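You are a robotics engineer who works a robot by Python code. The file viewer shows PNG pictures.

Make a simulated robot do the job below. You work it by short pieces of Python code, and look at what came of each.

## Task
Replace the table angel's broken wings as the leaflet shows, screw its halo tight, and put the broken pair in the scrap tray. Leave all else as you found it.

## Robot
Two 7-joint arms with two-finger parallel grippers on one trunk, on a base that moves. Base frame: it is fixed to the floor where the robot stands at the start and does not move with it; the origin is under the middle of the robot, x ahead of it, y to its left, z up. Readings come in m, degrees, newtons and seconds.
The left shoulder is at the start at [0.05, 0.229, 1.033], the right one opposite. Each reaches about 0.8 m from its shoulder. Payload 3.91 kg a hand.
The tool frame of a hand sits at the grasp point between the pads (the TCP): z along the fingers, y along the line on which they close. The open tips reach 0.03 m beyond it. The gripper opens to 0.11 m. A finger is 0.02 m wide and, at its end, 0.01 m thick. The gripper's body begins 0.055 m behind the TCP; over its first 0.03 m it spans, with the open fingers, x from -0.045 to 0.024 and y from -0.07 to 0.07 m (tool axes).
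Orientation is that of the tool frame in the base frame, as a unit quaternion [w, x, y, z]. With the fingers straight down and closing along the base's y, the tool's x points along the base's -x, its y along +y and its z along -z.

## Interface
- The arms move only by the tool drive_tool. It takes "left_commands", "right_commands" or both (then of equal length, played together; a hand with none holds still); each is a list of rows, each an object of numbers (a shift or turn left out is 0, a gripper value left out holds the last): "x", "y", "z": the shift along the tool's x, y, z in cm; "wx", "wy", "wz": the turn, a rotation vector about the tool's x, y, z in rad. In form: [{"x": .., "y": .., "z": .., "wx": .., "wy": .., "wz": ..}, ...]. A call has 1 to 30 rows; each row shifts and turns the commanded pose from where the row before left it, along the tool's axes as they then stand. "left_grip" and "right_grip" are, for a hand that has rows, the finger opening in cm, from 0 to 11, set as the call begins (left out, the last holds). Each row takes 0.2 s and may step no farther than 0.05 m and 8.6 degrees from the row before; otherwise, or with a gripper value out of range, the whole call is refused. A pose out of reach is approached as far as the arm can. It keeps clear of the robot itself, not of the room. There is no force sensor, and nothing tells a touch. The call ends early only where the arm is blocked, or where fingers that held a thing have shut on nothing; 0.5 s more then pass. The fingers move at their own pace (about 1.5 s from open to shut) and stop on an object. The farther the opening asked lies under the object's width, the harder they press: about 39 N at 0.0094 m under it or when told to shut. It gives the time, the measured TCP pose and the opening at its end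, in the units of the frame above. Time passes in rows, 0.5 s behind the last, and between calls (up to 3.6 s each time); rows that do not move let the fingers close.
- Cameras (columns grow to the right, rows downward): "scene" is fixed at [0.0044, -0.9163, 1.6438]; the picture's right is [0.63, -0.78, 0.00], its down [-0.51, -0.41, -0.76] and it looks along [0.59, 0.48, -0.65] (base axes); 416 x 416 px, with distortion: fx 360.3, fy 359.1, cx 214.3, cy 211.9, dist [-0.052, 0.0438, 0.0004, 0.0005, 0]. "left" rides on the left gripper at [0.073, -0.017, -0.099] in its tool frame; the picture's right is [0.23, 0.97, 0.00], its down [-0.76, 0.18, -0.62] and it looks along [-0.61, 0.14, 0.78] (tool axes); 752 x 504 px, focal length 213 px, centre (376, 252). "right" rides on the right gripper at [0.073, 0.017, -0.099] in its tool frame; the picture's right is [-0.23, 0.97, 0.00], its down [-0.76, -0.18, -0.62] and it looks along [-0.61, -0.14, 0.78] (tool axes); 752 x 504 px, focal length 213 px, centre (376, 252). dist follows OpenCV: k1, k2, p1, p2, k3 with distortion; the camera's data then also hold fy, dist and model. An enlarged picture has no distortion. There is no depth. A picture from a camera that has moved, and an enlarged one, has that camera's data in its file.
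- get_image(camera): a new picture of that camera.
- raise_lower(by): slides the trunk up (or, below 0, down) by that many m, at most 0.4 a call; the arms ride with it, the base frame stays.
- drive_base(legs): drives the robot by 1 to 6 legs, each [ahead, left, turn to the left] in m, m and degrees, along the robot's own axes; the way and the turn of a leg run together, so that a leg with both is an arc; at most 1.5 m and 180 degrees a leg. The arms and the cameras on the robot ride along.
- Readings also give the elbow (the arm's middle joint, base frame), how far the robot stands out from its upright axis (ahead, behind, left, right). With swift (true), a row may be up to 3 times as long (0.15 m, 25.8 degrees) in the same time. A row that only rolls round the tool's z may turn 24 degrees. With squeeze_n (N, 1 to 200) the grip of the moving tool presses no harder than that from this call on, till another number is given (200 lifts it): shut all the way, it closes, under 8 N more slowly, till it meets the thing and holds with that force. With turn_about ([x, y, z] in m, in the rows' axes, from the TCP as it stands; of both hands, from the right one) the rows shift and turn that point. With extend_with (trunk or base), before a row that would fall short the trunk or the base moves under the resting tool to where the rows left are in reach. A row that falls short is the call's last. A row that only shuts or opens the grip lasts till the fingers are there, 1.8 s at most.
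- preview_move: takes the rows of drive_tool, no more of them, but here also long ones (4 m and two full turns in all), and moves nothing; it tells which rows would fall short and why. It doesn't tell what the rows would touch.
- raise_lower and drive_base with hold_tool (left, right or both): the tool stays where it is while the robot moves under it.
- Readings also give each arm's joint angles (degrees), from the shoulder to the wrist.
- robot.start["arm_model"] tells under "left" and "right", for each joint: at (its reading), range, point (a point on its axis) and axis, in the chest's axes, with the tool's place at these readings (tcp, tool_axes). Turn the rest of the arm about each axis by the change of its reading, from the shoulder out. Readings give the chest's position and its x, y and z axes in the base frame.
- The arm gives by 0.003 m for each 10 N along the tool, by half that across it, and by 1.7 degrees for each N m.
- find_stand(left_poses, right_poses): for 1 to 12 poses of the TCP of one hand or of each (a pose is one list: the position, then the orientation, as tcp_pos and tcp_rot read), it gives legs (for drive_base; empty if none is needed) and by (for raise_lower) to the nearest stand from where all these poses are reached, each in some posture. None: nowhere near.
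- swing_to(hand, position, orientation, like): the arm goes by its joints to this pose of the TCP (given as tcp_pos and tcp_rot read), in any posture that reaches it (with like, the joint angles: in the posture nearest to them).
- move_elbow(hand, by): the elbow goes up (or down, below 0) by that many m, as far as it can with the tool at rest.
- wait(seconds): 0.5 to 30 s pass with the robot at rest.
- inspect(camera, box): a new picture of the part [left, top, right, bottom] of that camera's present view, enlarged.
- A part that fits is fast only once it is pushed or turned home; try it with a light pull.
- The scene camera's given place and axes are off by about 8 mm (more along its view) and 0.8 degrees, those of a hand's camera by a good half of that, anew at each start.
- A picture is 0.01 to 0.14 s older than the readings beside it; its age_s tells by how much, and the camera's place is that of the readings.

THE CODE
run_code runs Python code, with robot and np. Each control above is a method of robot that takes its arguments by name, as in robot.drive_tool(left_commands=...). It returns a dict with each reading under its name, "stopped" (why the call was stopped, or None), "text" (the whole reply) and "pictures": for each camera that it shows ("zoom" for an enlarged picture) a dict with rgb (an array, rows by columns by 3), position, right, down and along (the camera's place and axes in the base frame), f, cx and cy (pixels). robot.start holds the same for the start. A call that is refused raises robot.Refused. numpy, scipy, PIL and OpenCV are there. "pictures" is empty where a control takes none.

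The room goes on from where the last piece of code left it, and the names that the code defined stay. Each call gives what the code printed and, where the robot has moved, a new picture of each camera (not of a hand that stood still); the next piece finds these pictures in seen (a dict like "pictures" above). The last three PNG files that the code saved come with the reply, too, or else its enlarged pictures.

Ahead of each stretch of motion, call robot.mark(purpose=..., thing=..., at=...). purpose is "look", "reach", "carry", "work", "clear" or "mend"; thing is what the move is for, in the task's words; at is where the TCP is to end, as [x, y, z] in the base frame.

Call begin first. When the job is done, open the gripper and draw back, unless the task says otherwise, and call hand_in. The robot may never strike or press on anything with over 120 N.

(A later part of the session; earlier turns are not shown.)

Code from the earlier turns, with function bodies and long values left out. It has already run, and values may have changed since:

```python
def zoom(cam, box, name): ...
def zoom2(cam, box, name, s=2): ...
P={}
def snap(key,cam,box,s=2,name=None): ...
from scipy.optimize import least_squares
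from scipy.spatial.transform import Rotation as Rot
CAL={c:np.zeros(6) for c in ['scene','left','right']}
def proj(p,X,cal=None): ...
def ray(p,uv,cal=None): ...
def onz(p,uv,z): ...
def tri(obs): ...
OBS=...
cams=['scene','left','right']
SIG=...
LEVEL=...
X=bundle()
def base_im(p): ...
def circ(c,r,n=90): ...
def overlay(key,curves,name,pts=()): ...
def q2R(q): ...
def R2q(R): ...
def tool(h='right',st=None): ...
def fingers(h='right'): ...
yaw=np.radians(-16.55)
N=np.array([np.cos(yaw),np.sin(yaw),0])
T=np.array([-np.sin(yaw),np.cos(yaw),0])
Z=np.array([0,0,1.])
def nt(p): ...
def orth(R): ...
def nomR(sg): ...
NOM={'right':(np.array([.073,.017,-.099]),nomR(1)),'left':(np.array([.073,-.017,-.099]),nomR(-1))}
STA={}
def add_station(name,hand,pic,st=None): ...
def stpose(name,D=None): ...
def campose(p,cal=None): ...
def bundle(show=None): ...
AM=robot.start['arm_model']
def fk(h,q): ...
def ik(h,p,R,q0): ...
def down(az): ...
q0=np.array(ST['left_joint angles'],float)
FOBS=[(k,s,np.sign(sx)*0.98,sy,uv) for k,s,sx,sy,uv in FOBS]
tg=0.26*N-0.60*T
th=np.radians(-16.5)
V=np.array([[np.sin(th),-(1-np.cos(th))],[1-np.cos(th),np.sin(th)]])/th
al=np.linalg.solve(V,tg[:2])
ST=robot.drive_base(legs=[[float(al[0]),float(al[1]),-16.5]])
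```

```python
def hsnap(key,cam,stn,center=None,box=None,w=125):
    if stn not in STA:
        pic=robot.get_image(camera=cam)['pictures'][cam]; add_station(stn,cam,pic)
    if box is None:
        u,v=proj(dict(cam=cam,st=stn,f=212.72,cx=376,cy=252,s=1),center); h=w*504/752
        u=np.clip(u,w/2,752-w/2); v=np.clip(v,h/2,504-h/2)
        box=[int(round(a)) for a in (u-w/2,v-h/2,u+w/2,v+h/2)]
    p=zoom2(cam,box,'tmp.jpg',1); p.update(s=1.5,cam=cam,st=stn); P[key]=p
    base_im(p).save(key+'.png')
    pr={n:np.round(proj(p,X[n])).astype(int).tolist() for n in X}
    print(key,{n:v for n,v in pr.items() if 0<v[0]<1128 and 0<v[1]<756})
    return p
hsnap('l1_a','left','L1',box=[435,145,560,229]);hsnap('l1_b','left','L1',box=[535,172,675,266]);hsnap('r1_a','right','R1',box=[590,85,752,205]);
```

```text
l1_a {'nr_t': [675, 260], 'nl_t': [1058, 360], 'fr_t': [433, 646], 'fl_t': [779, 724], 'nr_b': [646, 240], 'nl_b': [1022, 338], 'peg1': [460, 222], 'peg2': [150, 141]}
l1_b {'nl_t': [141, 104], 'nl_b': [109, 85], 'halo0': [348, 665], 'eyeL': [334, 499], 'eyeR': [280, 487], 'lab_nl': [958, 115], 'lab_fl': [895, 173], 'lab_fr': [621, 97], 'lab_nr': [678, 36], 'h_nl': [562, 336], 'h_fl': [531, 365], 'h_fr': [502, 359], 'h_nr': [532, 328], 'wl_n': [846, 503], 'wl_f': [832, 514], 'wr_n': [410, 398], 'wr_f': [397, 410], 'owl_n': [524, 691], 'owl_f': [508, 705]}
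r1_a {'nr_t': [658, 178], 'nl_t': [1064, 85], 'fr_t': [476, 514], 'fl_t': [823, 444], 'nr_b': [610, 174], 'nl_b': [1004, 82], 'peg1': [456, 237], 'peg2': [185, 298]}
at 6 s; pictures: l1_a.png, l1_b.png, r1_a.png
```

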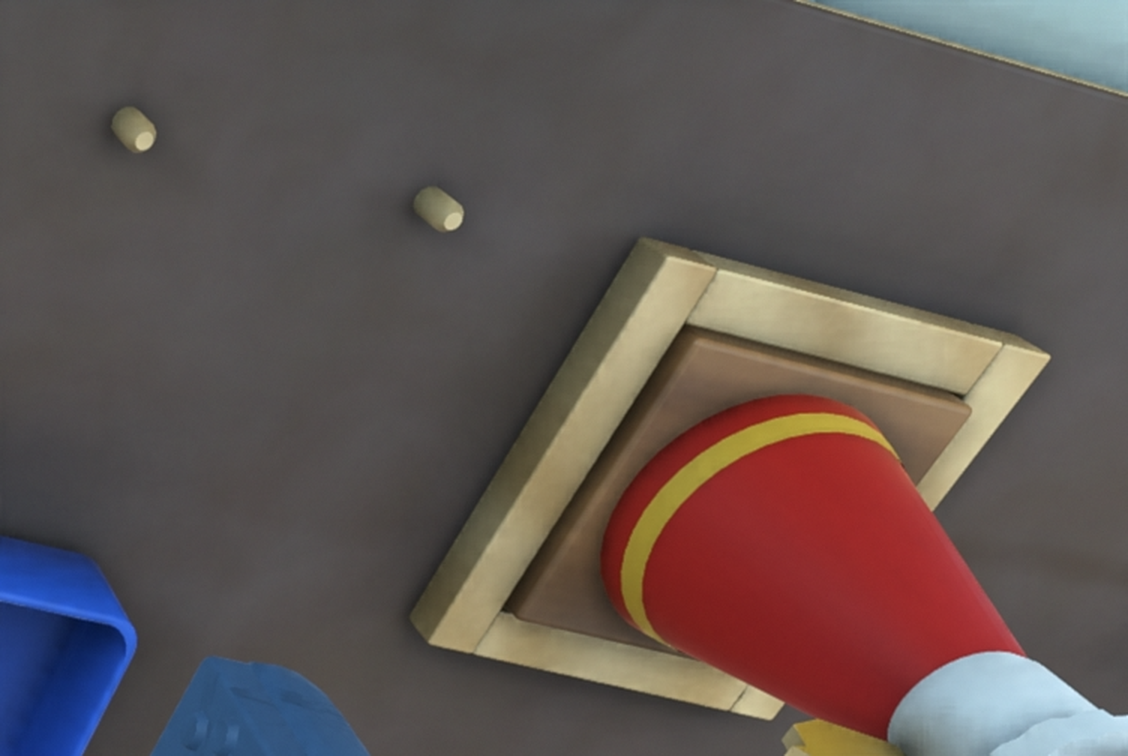

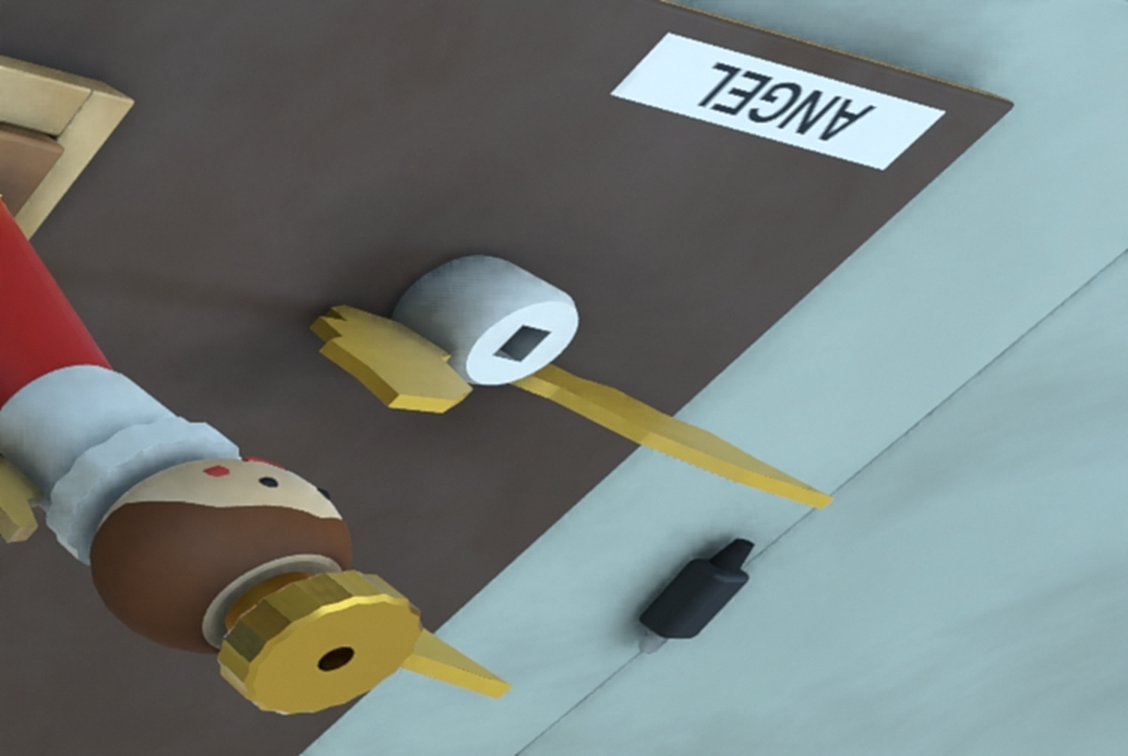

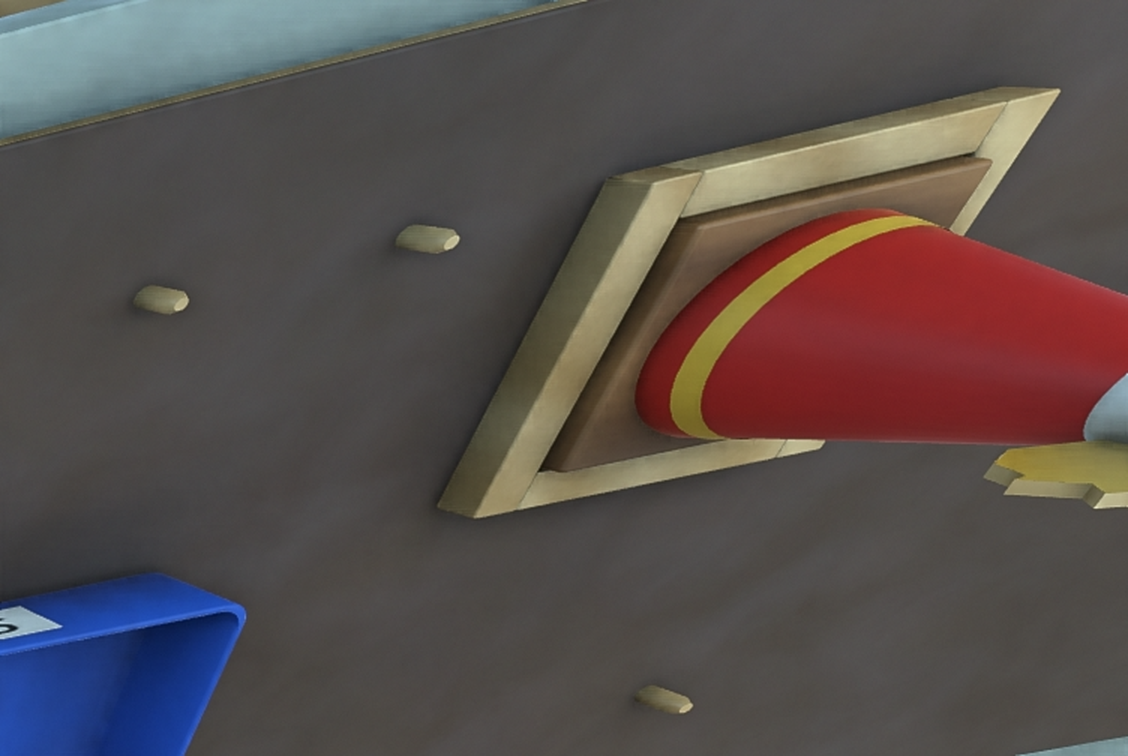

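```python
def add(k,**o):
    for n,uv in o.items(): OBS.setdefault(n,[]).append((k,uv))
add('l1_a',nr_t=(668,257),nl_t=(1051,356),fr_t=(428,643),fl_t=(771,720),nr_b=(640,237),nl_b=(1015,334),peg1=(453,220.5),peg2=(144,140))
add('l1_b',halo0=(335.5,659),eyeR=(268.5,482),lab_nl=(946,112),lab_fl=(884,170),lab_fr=(610,93),lab_nr=(668,32),h_nl=(552,332),h_fl=(521,362),h_fr=(493,355),h_nr=(523,324),wl_n=(834,498),wl_f=(820,509),wr_n=(401,394),wr_f=(388,406),owl_n=(512,686),owl_f=(497,698))
add('r1_a',nr_t=(654,182),nl_t=(1060,89),fr_t=(474,517),fl_t=(820,449),nr_b=(607,178),nl_b=(1000,86),peg1=(452,241),peg2=(181.5,302),peg3=(686,707))
add('s_top',peg3=(901,596)); LEVEL[2].append('peg3')
bundle(['halo0','peg1','peg2','peg3','nr_b','h_nl','h_fr','mat_nr'])
def W3(n,t,z): return n*N+t*T+z*Z
YAW=np.degrees(yaw)
CMD={'p':stpose('L1')[0].copy(),'az':180-16.7}
def rows_for(poses):
    p,R=CMD['p'],down(CMD['az']); rows=[]
    for q,az in poses:
        R2=down(az); d=R.T@(q-p)*100; w=Rot.from_matrix(R.T@R2).as_rotvec()
        r={k:float(v) for k,v in zip(['x','y','z','wx','wy','wz'],[*d,*w]) if abs(v)>1e-7}
        rows.append(r or {'x':0.0}); p,R=q,R2
    return rows
def path(wps,az=None,step=0.04,blend=0.02,n=None,turn=(0,1)):
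    """eased path through waypoints with rounded corners"""
    pts=[CMD['p']]+[np.array(w,float) for w in wps]; az0=CMD['az']; az=az0 if az is None else az
    c=[pts[0]]
    for a,b,d in zip(pts,pts[1:],pts[2:]):
        r=min(blend,np.linalg.norm(b-a)/2,np.linalg.norm(d-b)/2)
        s=b+(a-b)/np.linalg.norm(a-b)*r; e=b+(d-b)/np.linalg.norm(d-b)*r
        c+=[(1-t)**2*s+2*t*(1-t)*b+t*t*e for t in np.linspace(0,1,12)]
    c=np.array(c+[pts[-1]]); L=np.r_[0,np.cumsum(np.linalg.norm(np.diff(c,axis=0),axis=1))]
    m=n or 2
    while True:
        u=np.arange(m+1)/m; e=0.25*u+0.75*(0.5-0.5*np.cos(np.pi*u))
        azs=az0+(az-az0)*np.clip((u-turn[0])/(turn[1]-turn[0]),0,1)
        if np.diff(e).max()*L[-1]<=step and np.abs(np.diff(azs)).max()<=8.5: break
        m+=1
    return [(np.array([np.interp(s*L[-1],L,c[:,i]) for i in range(3)]),a) for s,a in zip(e[1:],azs[1:])]
LOG=[]
def run(poses,grip=None,**kw):
    global ST
    for i in range(0,len(poses),30):
        ch=poses[i:i+30]; a=dict(kw)
        if grip is not None and i==0: a['left_grip']=grip
        ST=robot.drive_tool(left_commands=rows_for(ch),**a)
        CMD['p'],CMD['az']=ch[-1][0].copy(),ch[-1][1]
        p,R=tool('left'); er=np.degrees(Rot.from_matrix(R@down(CMD['az']).T).as_rotvec())
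        LOG.append((CMD['p'].copy(),CMD['az'],p,R,ST['left_joint angles']))
        print('t',ST['clock'],'stop',ST['stopped'],'cmd',nt(CMD['p']),round(CMD['az']-YAW,1),'err mm',np.round(nt(p-CMD['p'])*1000,1),'deg',np.round(nt(er),2),'gap',ST['left_finger_gap'],'q',ST['left_joint angles'],'chest z',ST['chest position'][2])
        if ST['stopped']: print(ST['text']); return False
    return True
H=X['halo0']
pp=path([H+[0,0,0.10]-0.05*T,H+[0,0,0.048]],az=YAW+170,blend=0.05,step=0.045)
print(len(pp),robot.preview_move(left_commands=rows_for(pp))['text'])
```

```text
scene [-0.6997  3.6448 -1.9787] [ 0.4086 -0.068  -0.0851]
left [-1.3555  3.576   5.0889] [-0.3183  0.5215 -0.2271]
right [ 1.7289 -0.2674  5.5978] [ 0.4267  0.0715 -0.2972]
R0 [ 0.204   0.0317 -0.1932] [ 0.0248 -0.001  -0.0028]
L0 [-0.0813 -0.07   -0.0262] [0.0101 0.0164 0.0272]
L1 [-0.0163  0.0837  0.3109] [ 0.0192 -0.023  -0.0067]
R1 [-0.0765 -0.0331 -0.0601] [-0.0237  0.0446  0.0014]
nr_b [ 0.6888 -0.3485  0.8085] [1.1 0.5 0.9] [[-0.1, -0.1], [0.4, -0.3], [-0.0, 0.2], [-0.4, 0.1], [-0.2, -0.5]]
peg1 [ 0.693  -0.4042  0.8232] [1.  0.5 0.8] [[-0.2, -0.2], [-0.3, 0.4], [0.0, 0.2], [-0.3, 0.9], [0.2, -0.5], [-0.1, -0.2]]
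peg2 [ 0.6931 -0.4844  0.8234] [1.  0.5 0.9] [[0.2, 0.4], [0.2, 0.7], [0.1, -0.5], [0.3, 0.2]]
halo0 [ 0.7429 -0.2939  1.0197] [0.7 0.5 0.7] [[0.6, 0.3], [0.1, -0.3], [0.6, 0.4]]
h_nl [ 0.7169 -0.0786  0.8365] [1.2 0.7 1. ] [[0.1, 0.2], [0.4, 0.2], [-0.1, -0.3]]
h_fr [ 0.7274 -0.0891  0.8365] [1.2 0.7 1. ] [[-0.1, 0.1], [0.1, 0.1], [-0.2, -0.0]]
mat_nr [ 0.6351 -0.6732  0.8084] [1.1 0.9 0.9] [[-0.7, -1.0], [0.9, -3.9]]
peg3 [ 0.9024 -0.2238  0.8233] [1.7 0.8 0.9] [[-0.2, 0.3], [-0.3, 0.0]]
fingers [[-0.7, -2.0], [2.6, 2.6], [-1.3, -1.0], [-0.9, 0.7], [-3.2, -0.8], [0.2, -1.7], [1.1, -2.4], [0.7, 4.8], [-0.4, -3.4], [-2.0, 1.8]]
13 every row is in reach
at 6 s; pictures: scene
```

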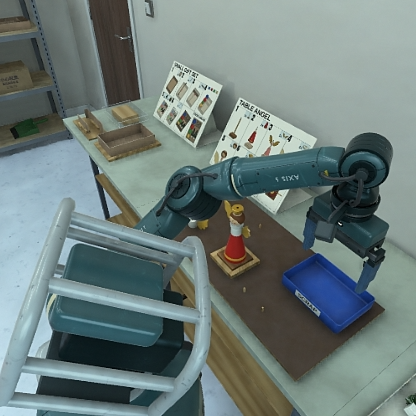

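```python
def mark(purpose,thing,at): robot.mark(purpose=purpose,thing=thing,at=[round(float(v),4) for v in at])
mark('reach',"the angel's halo",H+[0,0,0.02])
run(pp,grip=5.0)
hsnap('l2_a','left','L2',center=H-[0,0,0.02]);hsnap('l2_b','left','L2',center=W3(.72,-.33,.82));
snap('s2','scene',[208,172,268,232],2.5); overlay('s2',fingers('left'),'s2.png')
```

```text
t 9.4 stop None cmd [ 0.7429 -0.2939  1.0677] 170.0 err mm [1.9 2.  1.6] deg [-0.13  0.34  0.2 ] gap 0.0503 q [127.7, 46.3, -106.5, 79.0, -66.7, 106.2, -157.5] chest z 1.0327
l2_a {'fr_t': [246, 269], 'fl_t': [851, 309], 'halo0': [566, 473], 'eyeL': [657, 105], 'eyeR': [503, 95]}
l2_b {'nr_t': [428, 115], 'nr_b': [442, 111], 'peg1': [38, 119], 'eyeL': [873, 708], 'eyeR': [719, 698]}
s2 (416, 416, 3) [ 0.0044 -0.9163  1.6438] 2486.3 44.1 276.5
at 9 s; pictures: scene, left, l2_a.png, l2_b.png, s2.png
```

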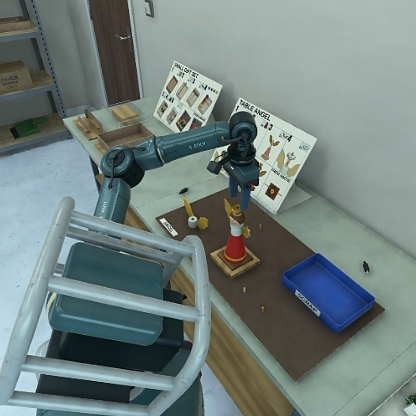

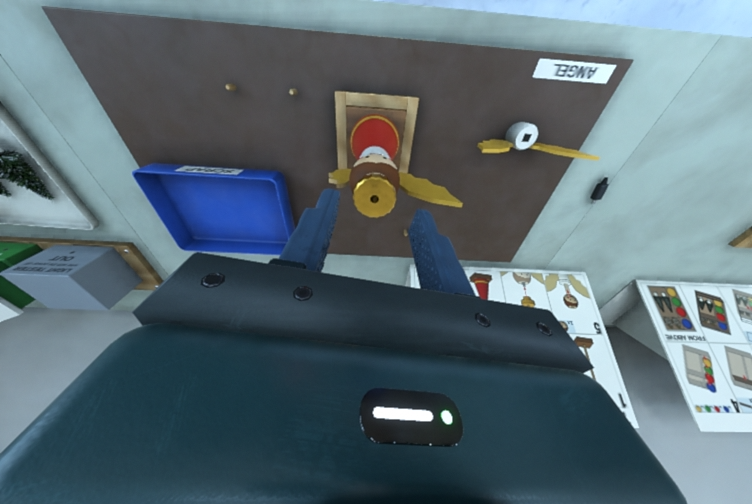

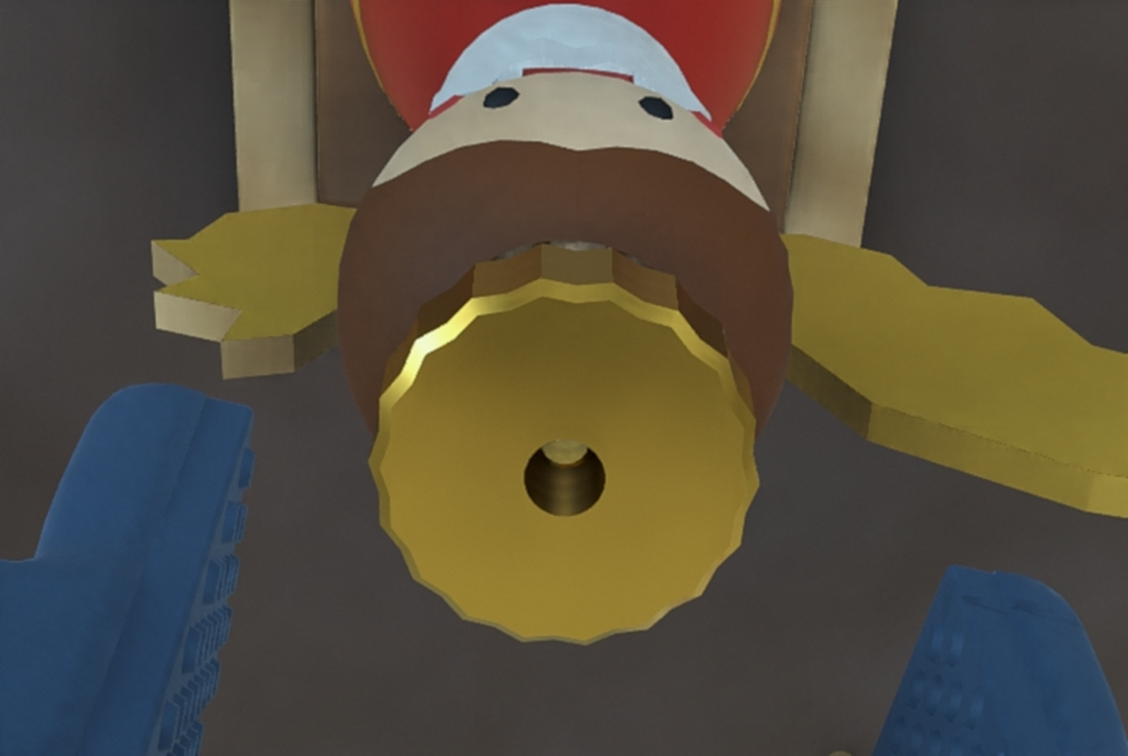

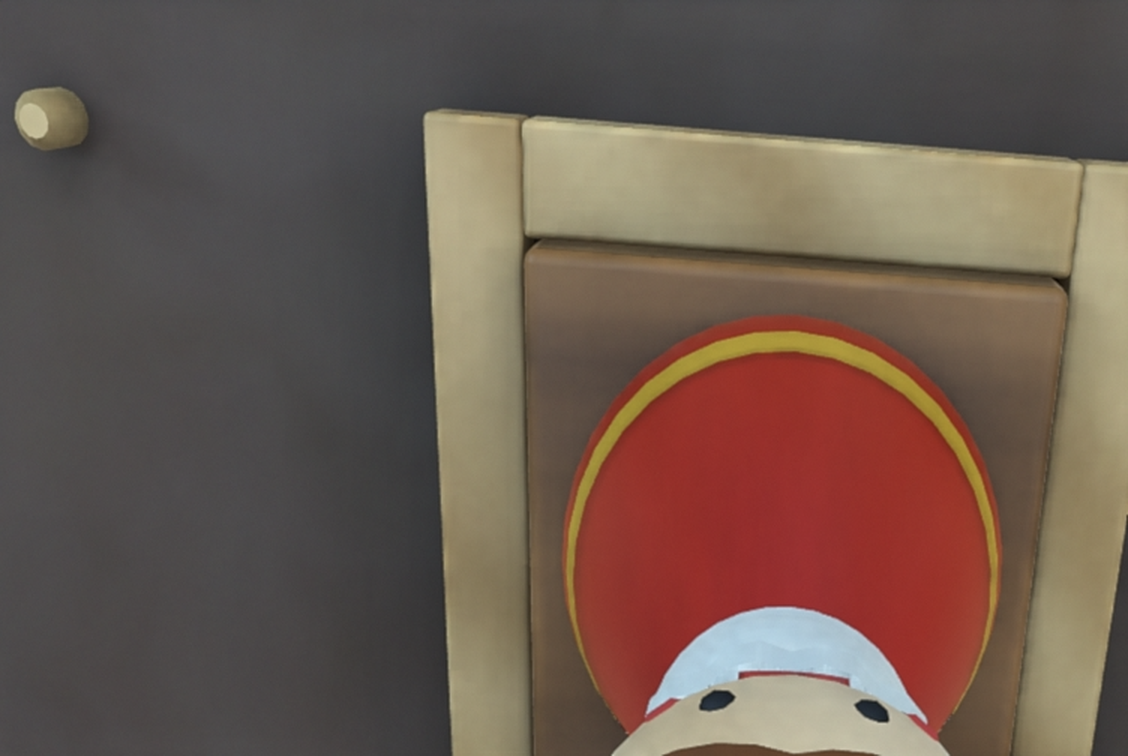

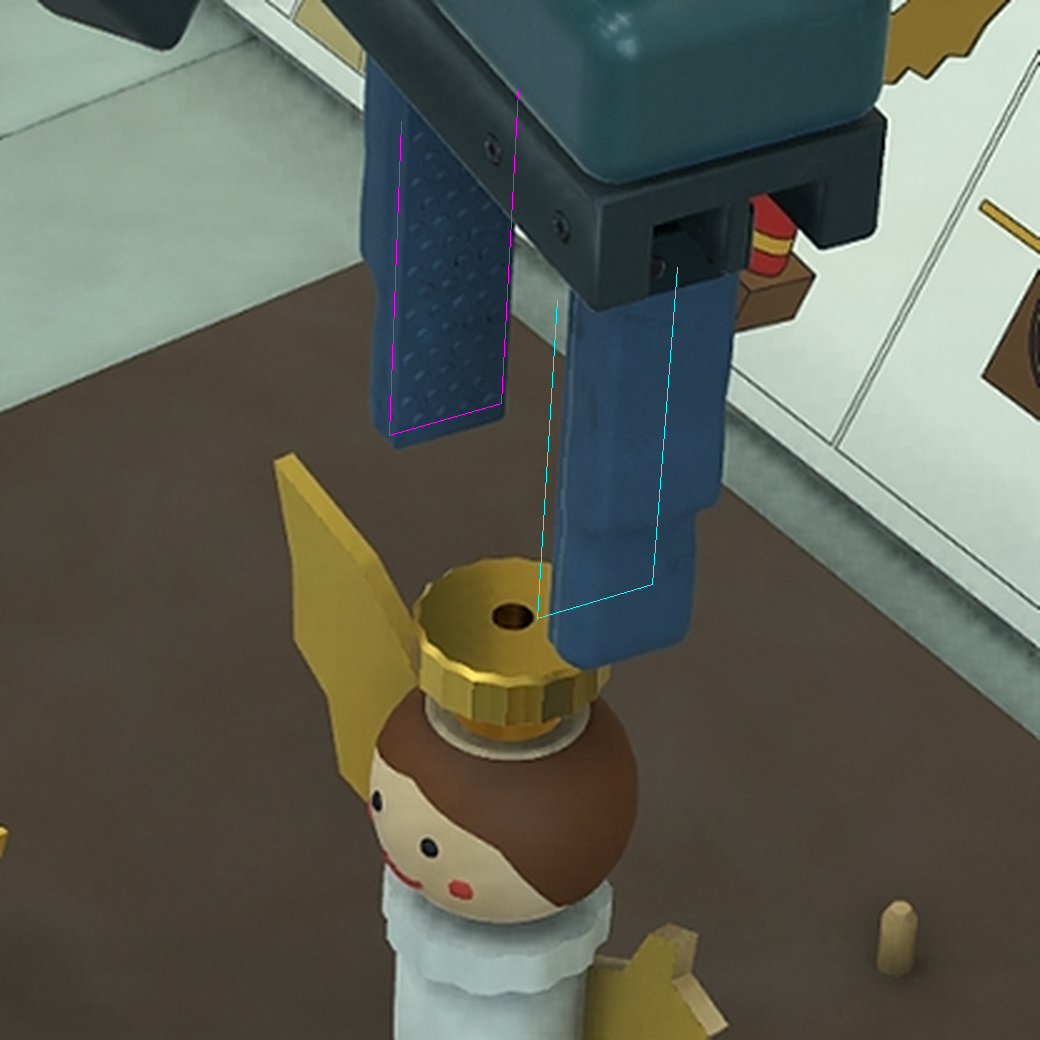

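```python
hsnap('l2_c','left','L2',box=[470,50,640,165]);hsnap('l2_d','left','L2',box=[200,50,325,134]);hsnap('l2_e','left','L2',box=[350,175,475,259]);
print(STA['L2']['p0'],ST['left_tcp_pos'])
```

```text
l2_c {'lab_nl': [962, 102], 'lab_fl': [894, 221], 'lab_fr': [413, 180], 'lab_nr': [461, 58], 'h_nl': [412, 551], 'h_fl': [386, 605], 'h_fr': [339, 603], 'h_nr': [362, 547], 'wl_n': [856, 703], 'wl_f': [841, 724], 'wr_n': [92, 648], 'wr_f': [83, 671]}
l2_d {'peg1': [830, 380], 'peg2': [255, 334]}
l2_e {'fl_t': [509, 48], 'halo0': [224, 212], 'owl_n': [1012, 247], 'owl_f': [999, 285], 'peg3': [503, 536]}
[ 0.6301 -0.4927  1.0694] [0.6307, -0.492, 1.0693]
at 9 s; pictures: l2_c.png, l2_d.png, l2_e.png
```

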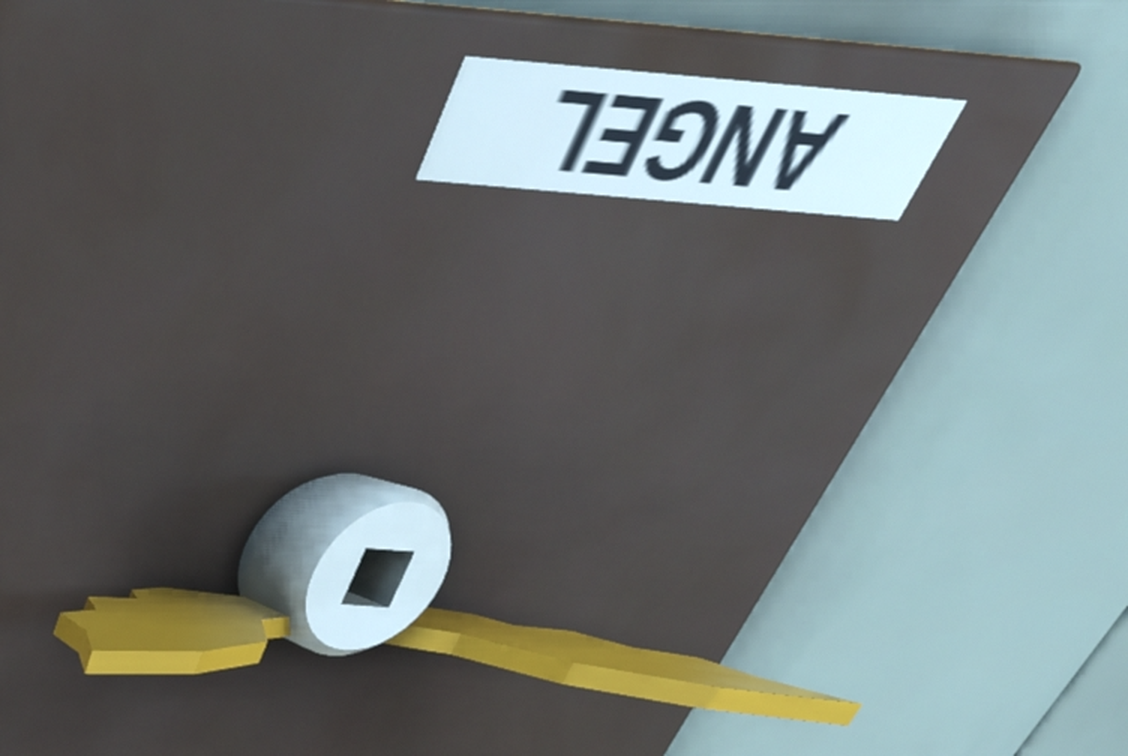

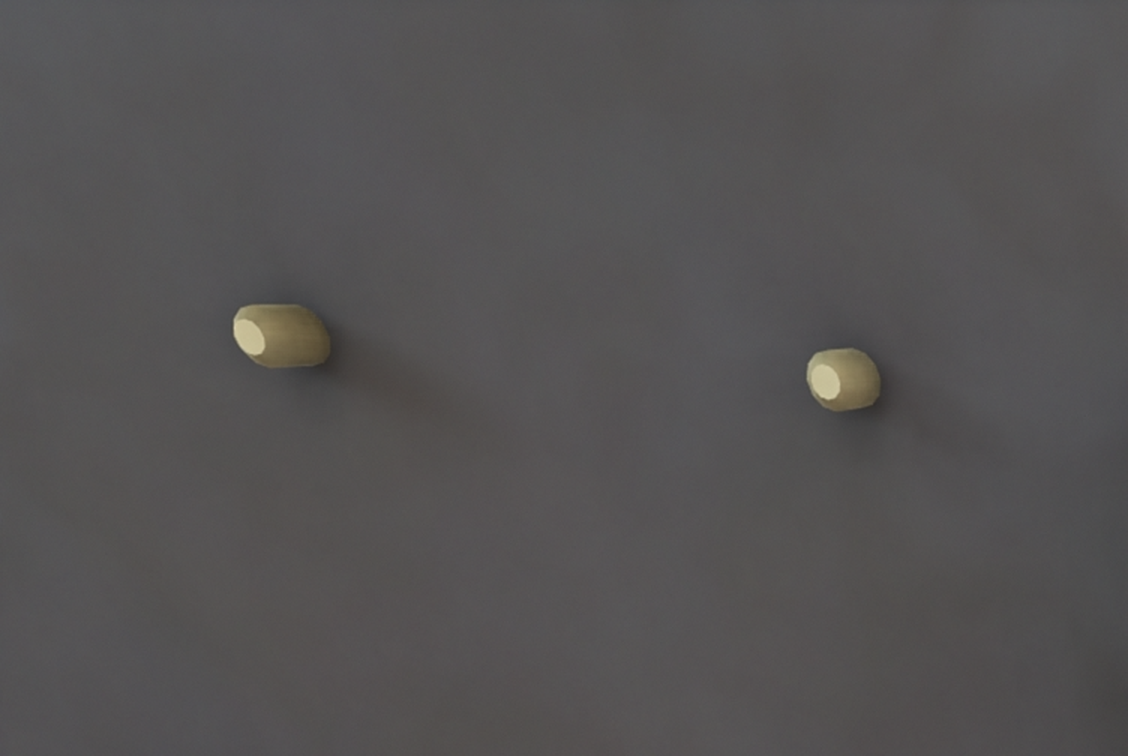

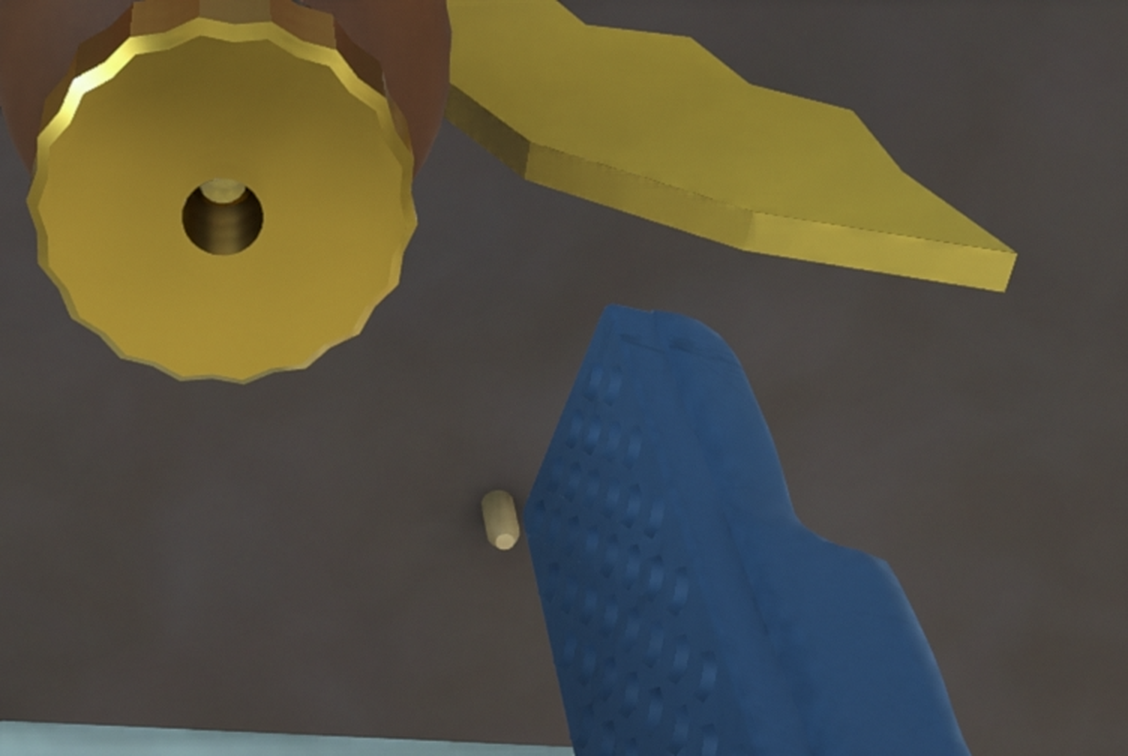

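```python
add('l2_a',halo0=(565,477.5),eyeR=(501,97.5),eyeL=(656,108))
add('l2_b',nr_t=(424,113))
add('l2_c',lab_nl=(967,100),lab_fl=(899,220),lab_fr=(416,179),lab_nr=(464,56),h_nl=(414,551),h_fl=(388,607),h_fr=(341,603),h_nr=(365,548),wl_n=(860,704),wl_f=(845,726),wr_n=(92,650),wr_f=(83,673))
add('l2_d',peg1=(825.5,382),peg2=(249,337))
add('l2_e',owl_n=(1017,253),owl_f=(1004,292),peg3=(505,541))
STA['L2']['gap']=0.050
FOBS+=[('l2_a','L2',.98,-1,(253,405)),('l2_a','L2',.98,1,(948,564)),('l2_e','L2',-.98,1,(524,513)),('s2','L2',.98,1,(396,449)),('s2','L2',-.98,1,(506,417)),('s2','L2',.98,-1,(548,637))]
FOBS=[(k,s,np.sign(sx)*0.96,sy,uv) for k,s,sx,sy,uv in FOBS]
bundle(['halo0','peg1','peg2','peg3','nr_b','h_nl','h_fr','mat_nr'])
H=X['halo0'];tp,tR=stpose('L2');print('tool',nt(tp),'tool-cmd',nt(tp-CMD['p'])*1000,'halo in tool',tR.T@(H-tp)*1000,'rot err',nt(np.degrees(Rot.from_matrix(tR@down(CMD['az']).T).as_rotvec())))
print('frame centre',nt(np.mean([X[k] for k in LEVEL[0]],0)))
for dz in [.006,.008,.010,.012]: print(dz,proj(P['l2_e'],H-[0,0,dz]))
for a,b in [('nr_t','nl_t'),('fr_t','fl_t'),('wr_n','wl_n'),('lab_nr','lab_nl'),('peg2','peg1')]:
    d=X[b]-X[a]; print(a,b,np.linalg.norm(d),np.degrees(np.arctan2(d[1],d[0]))-90)
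```

```text
scene [-1.8076  3.56   -1.7017] [ 0.442  -0.0054 -0.1482]
left [-1.3263  3.4742  5.0895] [-0.3742  0.5161 -0.2294]
right [ 1.7142 -0.3923  5.6599] [ 0.3693  0.0795 -0.2837]
R0 [ 0.1682  0.0363 -0.0365] [-0.0062 -0.0175 -0.0085]
L0 [-0.1289 -0.4267  0.0775] [-0.0231 -0.0104  0.0264]
L1 [-0.0221  0.3282  0.6582] [ 0.0247 -0.0429  0.0045]
R1 [-0.062   0.0935  0.0439] [0.0176 0.0386 0.0081]
L2 [ 0.0783 -0.0459 -0.7763] [ 0.0598  0.0076 -0.0155]
nr_b [ 0.6891 -0.3485  0.8096] [0.7 0.4 0.7] [[-0.1, 0.0], [0.4, -0.2], [-0.2, 0.2], [-0.4, 0.2], [-0.1, -0.4]]
peg1 [ 0.6933 -0.4041  0.8242] [0.6 0.4 0.7] [[0.2, -0.0], [-0.1, 0.6], [0.2, 0.5], [-0.1, 1.1], [-0.0, -0.2], [-0.1, 0.1], [0.1, -0.7]]
peg2 [ 0.6935 -0.4842  0.8243] [0.6 0.4 0.7] [[0.4, 0.4], [1.1, 1.3], [0.0, -0.1], [0.5, 0.5], [-0.6, -0.6]]
halo0 [ 0.7427 -0.294   1.0205] [0.4 0.4 0.5] [[0.7, 1.2], [-0.0, -0.7], [1.2, 0.1], [0.3, 0.6]]
h_nl [ 0.717  -0.079   0.8376] [0.8 0.6 0.8] [[0.0, 0.3], [0.3, 0.1], [-0.1, -0.4], [0.1, 0.3]]
h_fr [ 0.7276 -0.0894  0.8376] [0.8 0.6 0.8] [[-0.2, 0.2], [0.0, 0.1], [-0.2, -0.2], [0.1, 0.2]]
mat_nr [ 0.6353 -0.6729  0.8094] [0.8 0.9 0.7] [[-0.8, -0.9], [0.7, -3.9]]
peg3 [ 0.9029 -0.2235  0.8242] [1.  0.6 0.7] [[-0.5, 0.5], [-0.6, -0.2], [-0.2, -0.0]]
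fingers [[-0.1, 0.0], [1.2, 0.4], [-1.0, 1.1], [-0.6, -2.2], [-1.4, -0.9], [0.1, -0.8], [0.7, -0.1], [0.4, 1.8], [-1.7, -1.7], [-1.0, -0.7], [8.9, 3.5], [-6.0, -3.1], [-8.9, 0.3], [-2.0, -3.0], [-4.1, -1.4], [-6.3, -7.8]]
tool [ 0.7445 -0.2928  1.0686] tool-cmd [1.6148 1.1465 0.9385] halo in tool [ 1.3049 -1.4161 48.085 ] rot err [-0.0292  0.2827  0.197 ]
frame centre [ 0.7431 -0.2939  0.8238]
0.006 [223.3079 186.2657]
0.008 [223.323  176.3939]
0.01 [223.3379 166.7111]
0.012 [223.3524 157.2121]
nr_t nl_t 0.10876770306066044 -16.36540111875854
fr_t fl_t 0.10905847525184294 -16.569624161801258
wr_n wl_n 0.1518210401580711 -16.45835493727148
lab_nr lab_nl 0.10030258110927194 -16.343233303775122
peg2 peg1 0.08008420676271615 -16.384245805692714
at 9 s; pictures: none, as the robot has not moved
```

```python
for s in STA: STA[s]['gap']={'L2':0.0502}.get(s,0.1098)+0.0013
FOBS=[(k,s,np.sign(sx)*0.975,sy,uv) for k,s,sx,sy,uv in FOBS]
bundle(['halo0','peg1','peg2','peg3','nr_b','h_nl','h_fr','mat_nr'])
H=X['halo0'];tp,tR=stpose('L2');print('tool',nt(tp),'tool-cmd',nt(tp-CMD['p'])*1000,'halo in tool',tR.T@(H-tp)*1000,'rot err',nt(np.degrees(Rot.from_matrix(tR@down(CMD['az']).T).as_rotvec())))
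def fkworld(st=None):
    st=st or ST; p,R,_=fk('left',st['left_joint angles']); C=orth(np.array(st['chest axes']).T); return np.array(st['chest position'])+C@p,C@R
p,R=fkworld();print(nt(p),nt(np.degrees(Rot.from_matrix(R@down(CMD['az']).T).as_rotvec())),ST['text'])
```

```text
scene [-1.4661  3.9766 -2.5847] [ 0.4998 -0.0498 -0.1589]
left [-1.3821  3.7533  3.3707] [-0.3787  0.5306 -0.2289]
right [ 1.7764 -0.2124  4.002 ] [ 0.3464  0.063  -0.2892]
R0 [0.0505 0.1325 0.0942] [-0.0073 -0.009  -0.0146]
L0 [-0.0783 -0.2494  0.0157] [-0.0339  0.0017  0.0275]
L1 [0.0714 0.2492 0.4892] [ 0.0287 -0.0445  0.0043]
R1 [-0.0702  0.0393  0.0429] [0.0208 0.0308 0.0179]
L2 [ 0.0604 -0.1642 -0.6941] [ 0.0464  0.0012 -0.0164]
nr_b [ 0.6883 -0.3487  0.8111] [0.7 0.4 0.7] [[-0.2, 0.1], [0.5, -0.1], [-0.3, 0.3], [-0.4, 0.3], [-0.1, -0.4]]
peg1 [ 0.6926 -0.4043  0.8257] [0.6 0.4 0.6] [[0.1, 0.0], [-0.0, 0.7], [-0.1, 0.5], [-0.0, 1.2], [0.0, -0.2], [-0.3, 0.1], [0.2, -0.8]]
peg2 [ 0.6928 -0.4844  0.8258] [0.6 0.4 0.7] [[0.3, 0.4], [0.7, 1.2], [0.1, 0.0], [0.3, 0.6], [-0.4, -0.6]]
halo0 [ 0.742  -0.2942  1.0219] [0.4 0.4 0.5] [[0.5, 0.5], [0.1, -0.9], [0.8, 0.1], [0.1, 0.4]]
h_nl [ 0.7163 -0.0791  0.8391] [0.8 0.6 0.8] [[0.0, 0.3], [0.3, 0.1], [-0.0, -0.4], [0.1, 0.3]]
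h_fr [ 0.7268 -0.0895  0.8391] [0.8 0.6 0.8] [[-0.2, 0.2], [0.0, 0.1], [-0.1, -0.1], [0.1, 0.2]]
mat_nr [ 0.6345 -0.6732  0.811 ] [0.8 0.8 0.7] [[-0.7, -0.9], [0.7, -3.3]]
peg3 [ 0.9021 -0.2236  0.8258] [1.  0.6 0.7] [[-0.3, 0.5], [-0.1, -0.1], [0.1, -0.3]]
fingers [[-0.4, -0.3], [1.4, 0.8], [-0.7, 0.8], [-0.3, -1.6], [-1.4, 0.1], [1.5, -0.4], [0.1, -0.6], [-0.2, 2.2], [-1.1, -1.8], [-0.8, -0.1], [2.6, 1.7], [-0.1, -2.1], [-3.7, 1.9], [-2.0, -1.4], [-2.5, -0.3], [-2.0, -1.1]]
tool [ 0.7445 -0.2929  1.0687] tool-cmd [1.6313 1.028  1.0207] halo in tool [ 2.0307 -1.6146 46.7752] rot err [-0.0402  0.2729  0.1961]
[ 0.7446 -0.2936  1.0681] [-0.0946  0.2548  0.111 ] clock: 9.4
left_tcp_pos: [0.6307, -0.492, 1.0693]
left_tcp_rot: [-0.003, 0.228, 0.974, -0.001]
left_finger_gap: 0.0503
left_joint angles: [127.7, 46.3, -106.5, 79.0, -66.7, 106.2, -157.5]
left_elbow: [0.4299, -0.2932, 1.1719]
right_tcp_pos: [0.2802, -1.0811, 1.2486]
right_tcp_rot: [0.0, 0.145, 0.989, 0.0]
right_finger_gap: 0.1098
right_joint angles: [3.0, 146.3, 20.4, 77.0, -33.6, 115.0, -170.1]
right_elbow: [0.0164, -1.0403, 1.2934]
left joints allow a turn about the tool's z of: [10.0, -340.0]
trunk travel left (down, up): [-0.253, 0.25]
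robot x, y, heading: [0.0815, -0.6467, -16.7]
stands out: [0.533, 0.295, 0.508, 0.464]
chest position: [0.0787, -0.6444, 1.0327]
chest axes: [[0.958, -0.2868, 0.0], [0.2868, 0.958, 0.0], [0.0, 0.0, 1.0]]
at 9 s; pictures: none, as the robot has not moved
```

```python
OFF=tp-CMD['p']
A=np.array([H[0],H[1],0.])
run(path([H+[0,0,0.018]-OFF],step=0.012))
def tool_ray(p,uv):
    c,d=ray(p,uv); tp,tR=stpose(p['st']); return tR.T@(c-tp),tR.T@d
def in_tool(p,uv,z):
    c,d=tool_ray(p,uv); return c+d*(z-c[2])/d[2]
def tproj(p,x):
    tp,tR=stpose(p['st']); return proj(p,tp+np.array(x)@tR.T)
BOX=[316,178,441,262]
p=hsnap('l3_a','left','L3',box=BOX); print(tproj(p,[0,0,0.018]),nt(stpose('L3')[0]))
hsnap('l3_d','left','L3',center=W3(.72,-.37,.82));hsnap('l3_c','left','L3',center=W3(.68,-.06,.82),w=170);
```

```text
t 10.6 stop None cmd [ 0.7404 -0.2952  1.0389] 170.0 err mm [1.8 2.4 1.7] deg [-0.13  0.34  0.2 ] gap 0.0503 q [125.4, 48.7, -106.8, 83.5, -68.1, 103.1, -155.7] chest z 1.0327
l3_a {'fr_t': [189, 60], 'fl_t': [834, 102], 'halo0': [531, 400], 'peg3': [827, 605]}
[544.6156 398.6503] [ 0.7418 -0.2932  1.0401]
l3_d {'nr_t': [695, 122], 'nr_b': [712, 118], 'peg1': [273, 128]}
l3_c {'lab_nl': [1032, 116], 'lab_fl': [951, 245], 'lab_fr': [428, 200], 'lab_nr': [484, 67], 'h_nl': [420, 603], 'h_fl': [391, 662], 'h_fr': [340, 658], 'h_nr': [367, 599], 'wr_n': [78, 715], 'wr_f': [68, 740]}
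at 11 s; pictures: scene, left, l3_a.png, l3_d.png, l3_c.png
```

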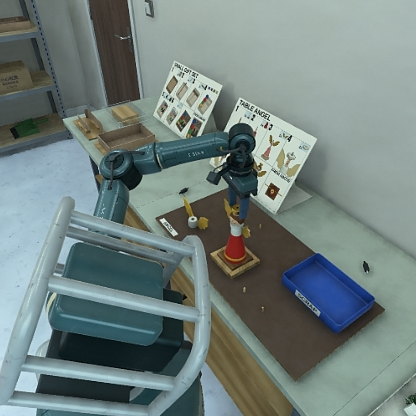

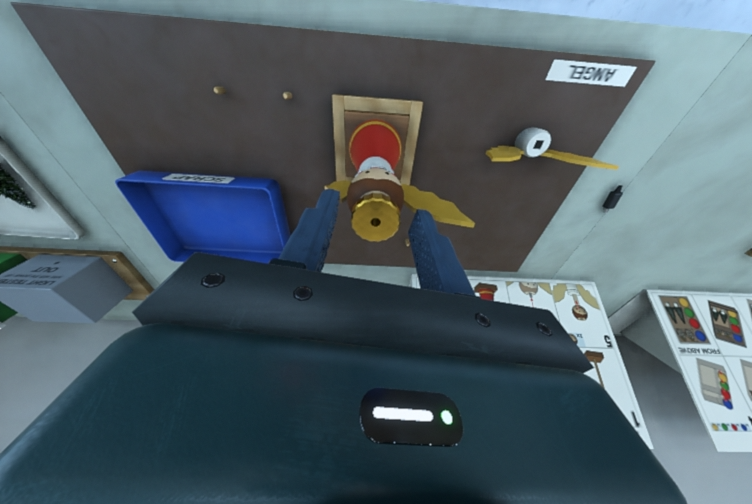

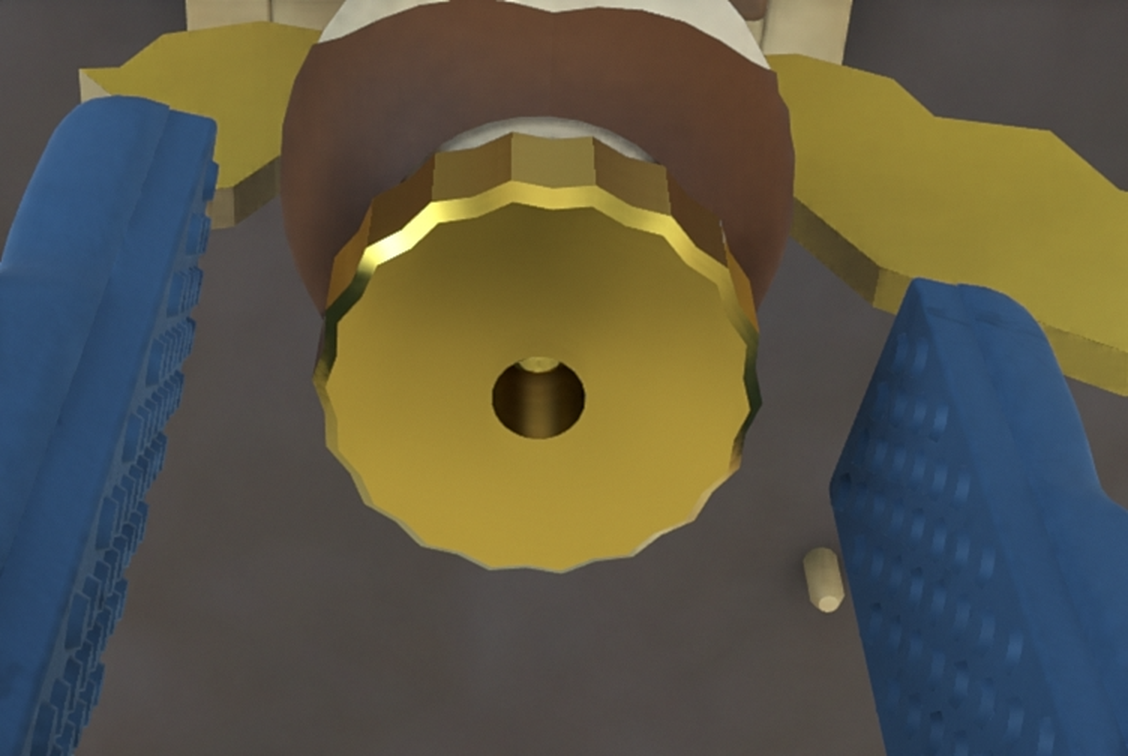

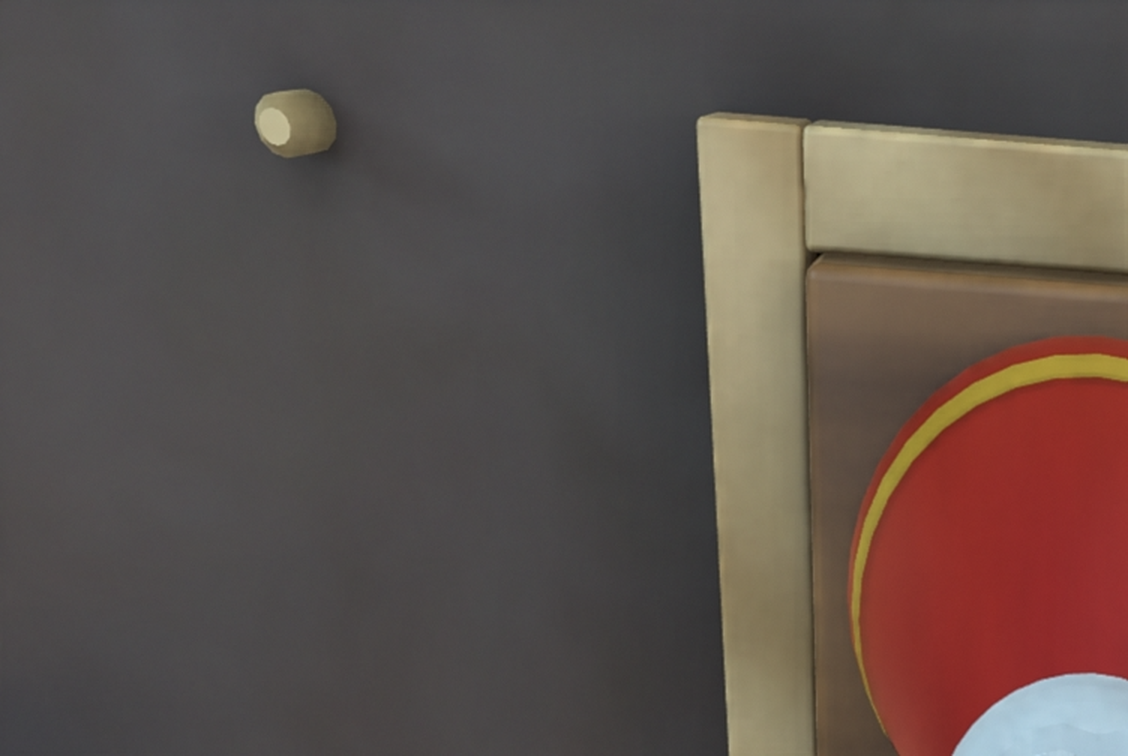

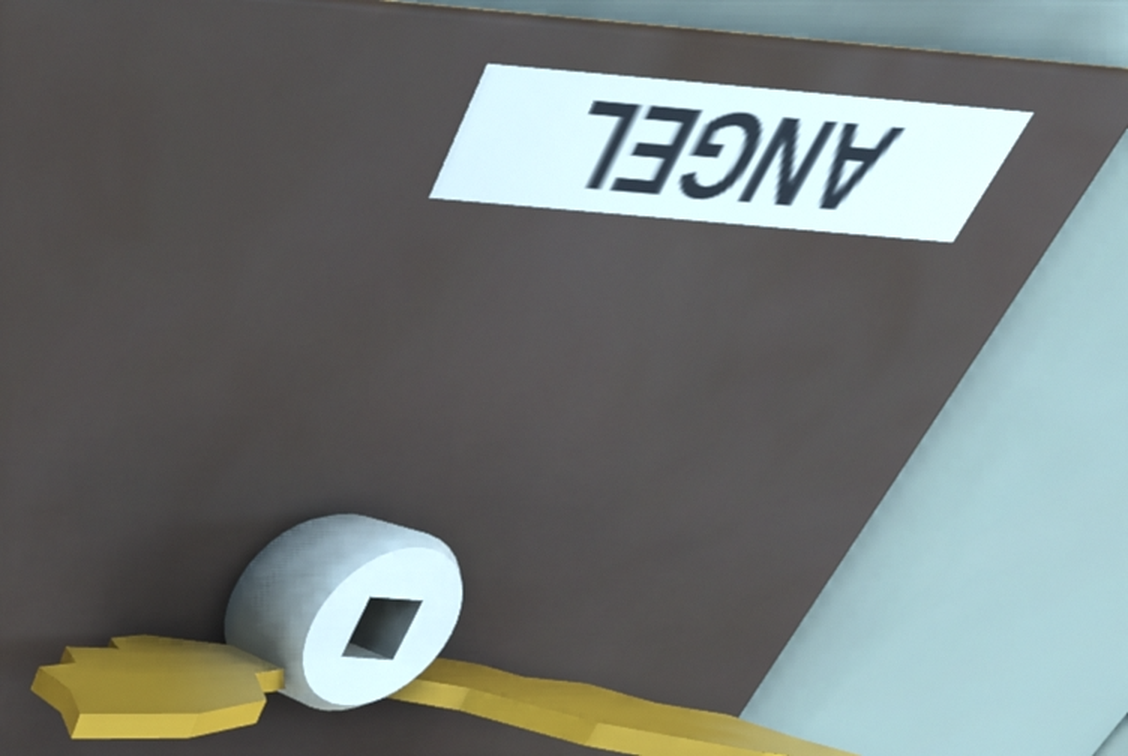

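```python
add('l3_a',halo0=(538.5,398),peg3=(828,604));add('l3_d',peg1=(274,127),nr_t=(696,119))
add('l3_c',lab_nl=(1034,112),lab_fl=(953,242),lab_fr=(429,198),lab_nr=(486,64),h_nl=(422,600),h_fl=(393,660),h_fr=(341,656),h_nr=(369,597))
mark('work',"the angel's halo",H+[0,0,0.018])
p1=CMD['p']-0.0004*T
run([(p1,CMD['az'])]*4,grip=0.0)
def roll(deg,step=23.0,ease=True):
    n=int(np.ceil(abs(deg)/step))+(1 if ease else 0); w=np.ones(n)
    if ease: w[0]=w[-1]=0.5
    a=np.cumsum(w)/w.sum()*deg
    return [(CMD['p'].copy(),CMD['az']+x) for x in a]
run(roll(45,step=10))
p=hsnap('l4_a','left','L4',box=BOX)
snap('s4','scene',[208,190,268,250],2.5);snap('s4b','scene',[205,225,265,285],2.5);
```

```text
t 12.6 stop None cmd [ 0.7404 -0.2956  1.0389] 170.0 err mm [0.8 0.8 0.4] deg [-0.25  0.33  0.2 ] gap 0.0303 q [125.4, 48.7, -106.8, 83.7, -68.0, 103.0, -155.5] chest z 1.0327
t 14.2 stop None cmd [ 0.7404 -0.2956  1.0389] 215.0 err mm [0.4 0.8 0.4] deg [-0.21 -0.1  -0.03] gap 0.0303 q [128.1, 48.3, -110.6, 84.0, -66.2, 101.2, -111.4] chest z 1.0317
l4_a {'fl_t': [511, 213], 'halo0': [533, 424], 'eyeL': [773, 122], 'peg3': [176, 587]}
s4 (416, 416, 3) [ 0.0044 -0.9163  1.6438] 2486.3 44.1 151.6
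s4b (416, 416, 3) [ 0.0044 -0.9163  1.6438] 2482.9 64.9 -90.6
at 14 s; pictures: scene, left, l4_a.png, s4.png, s4b.png
```

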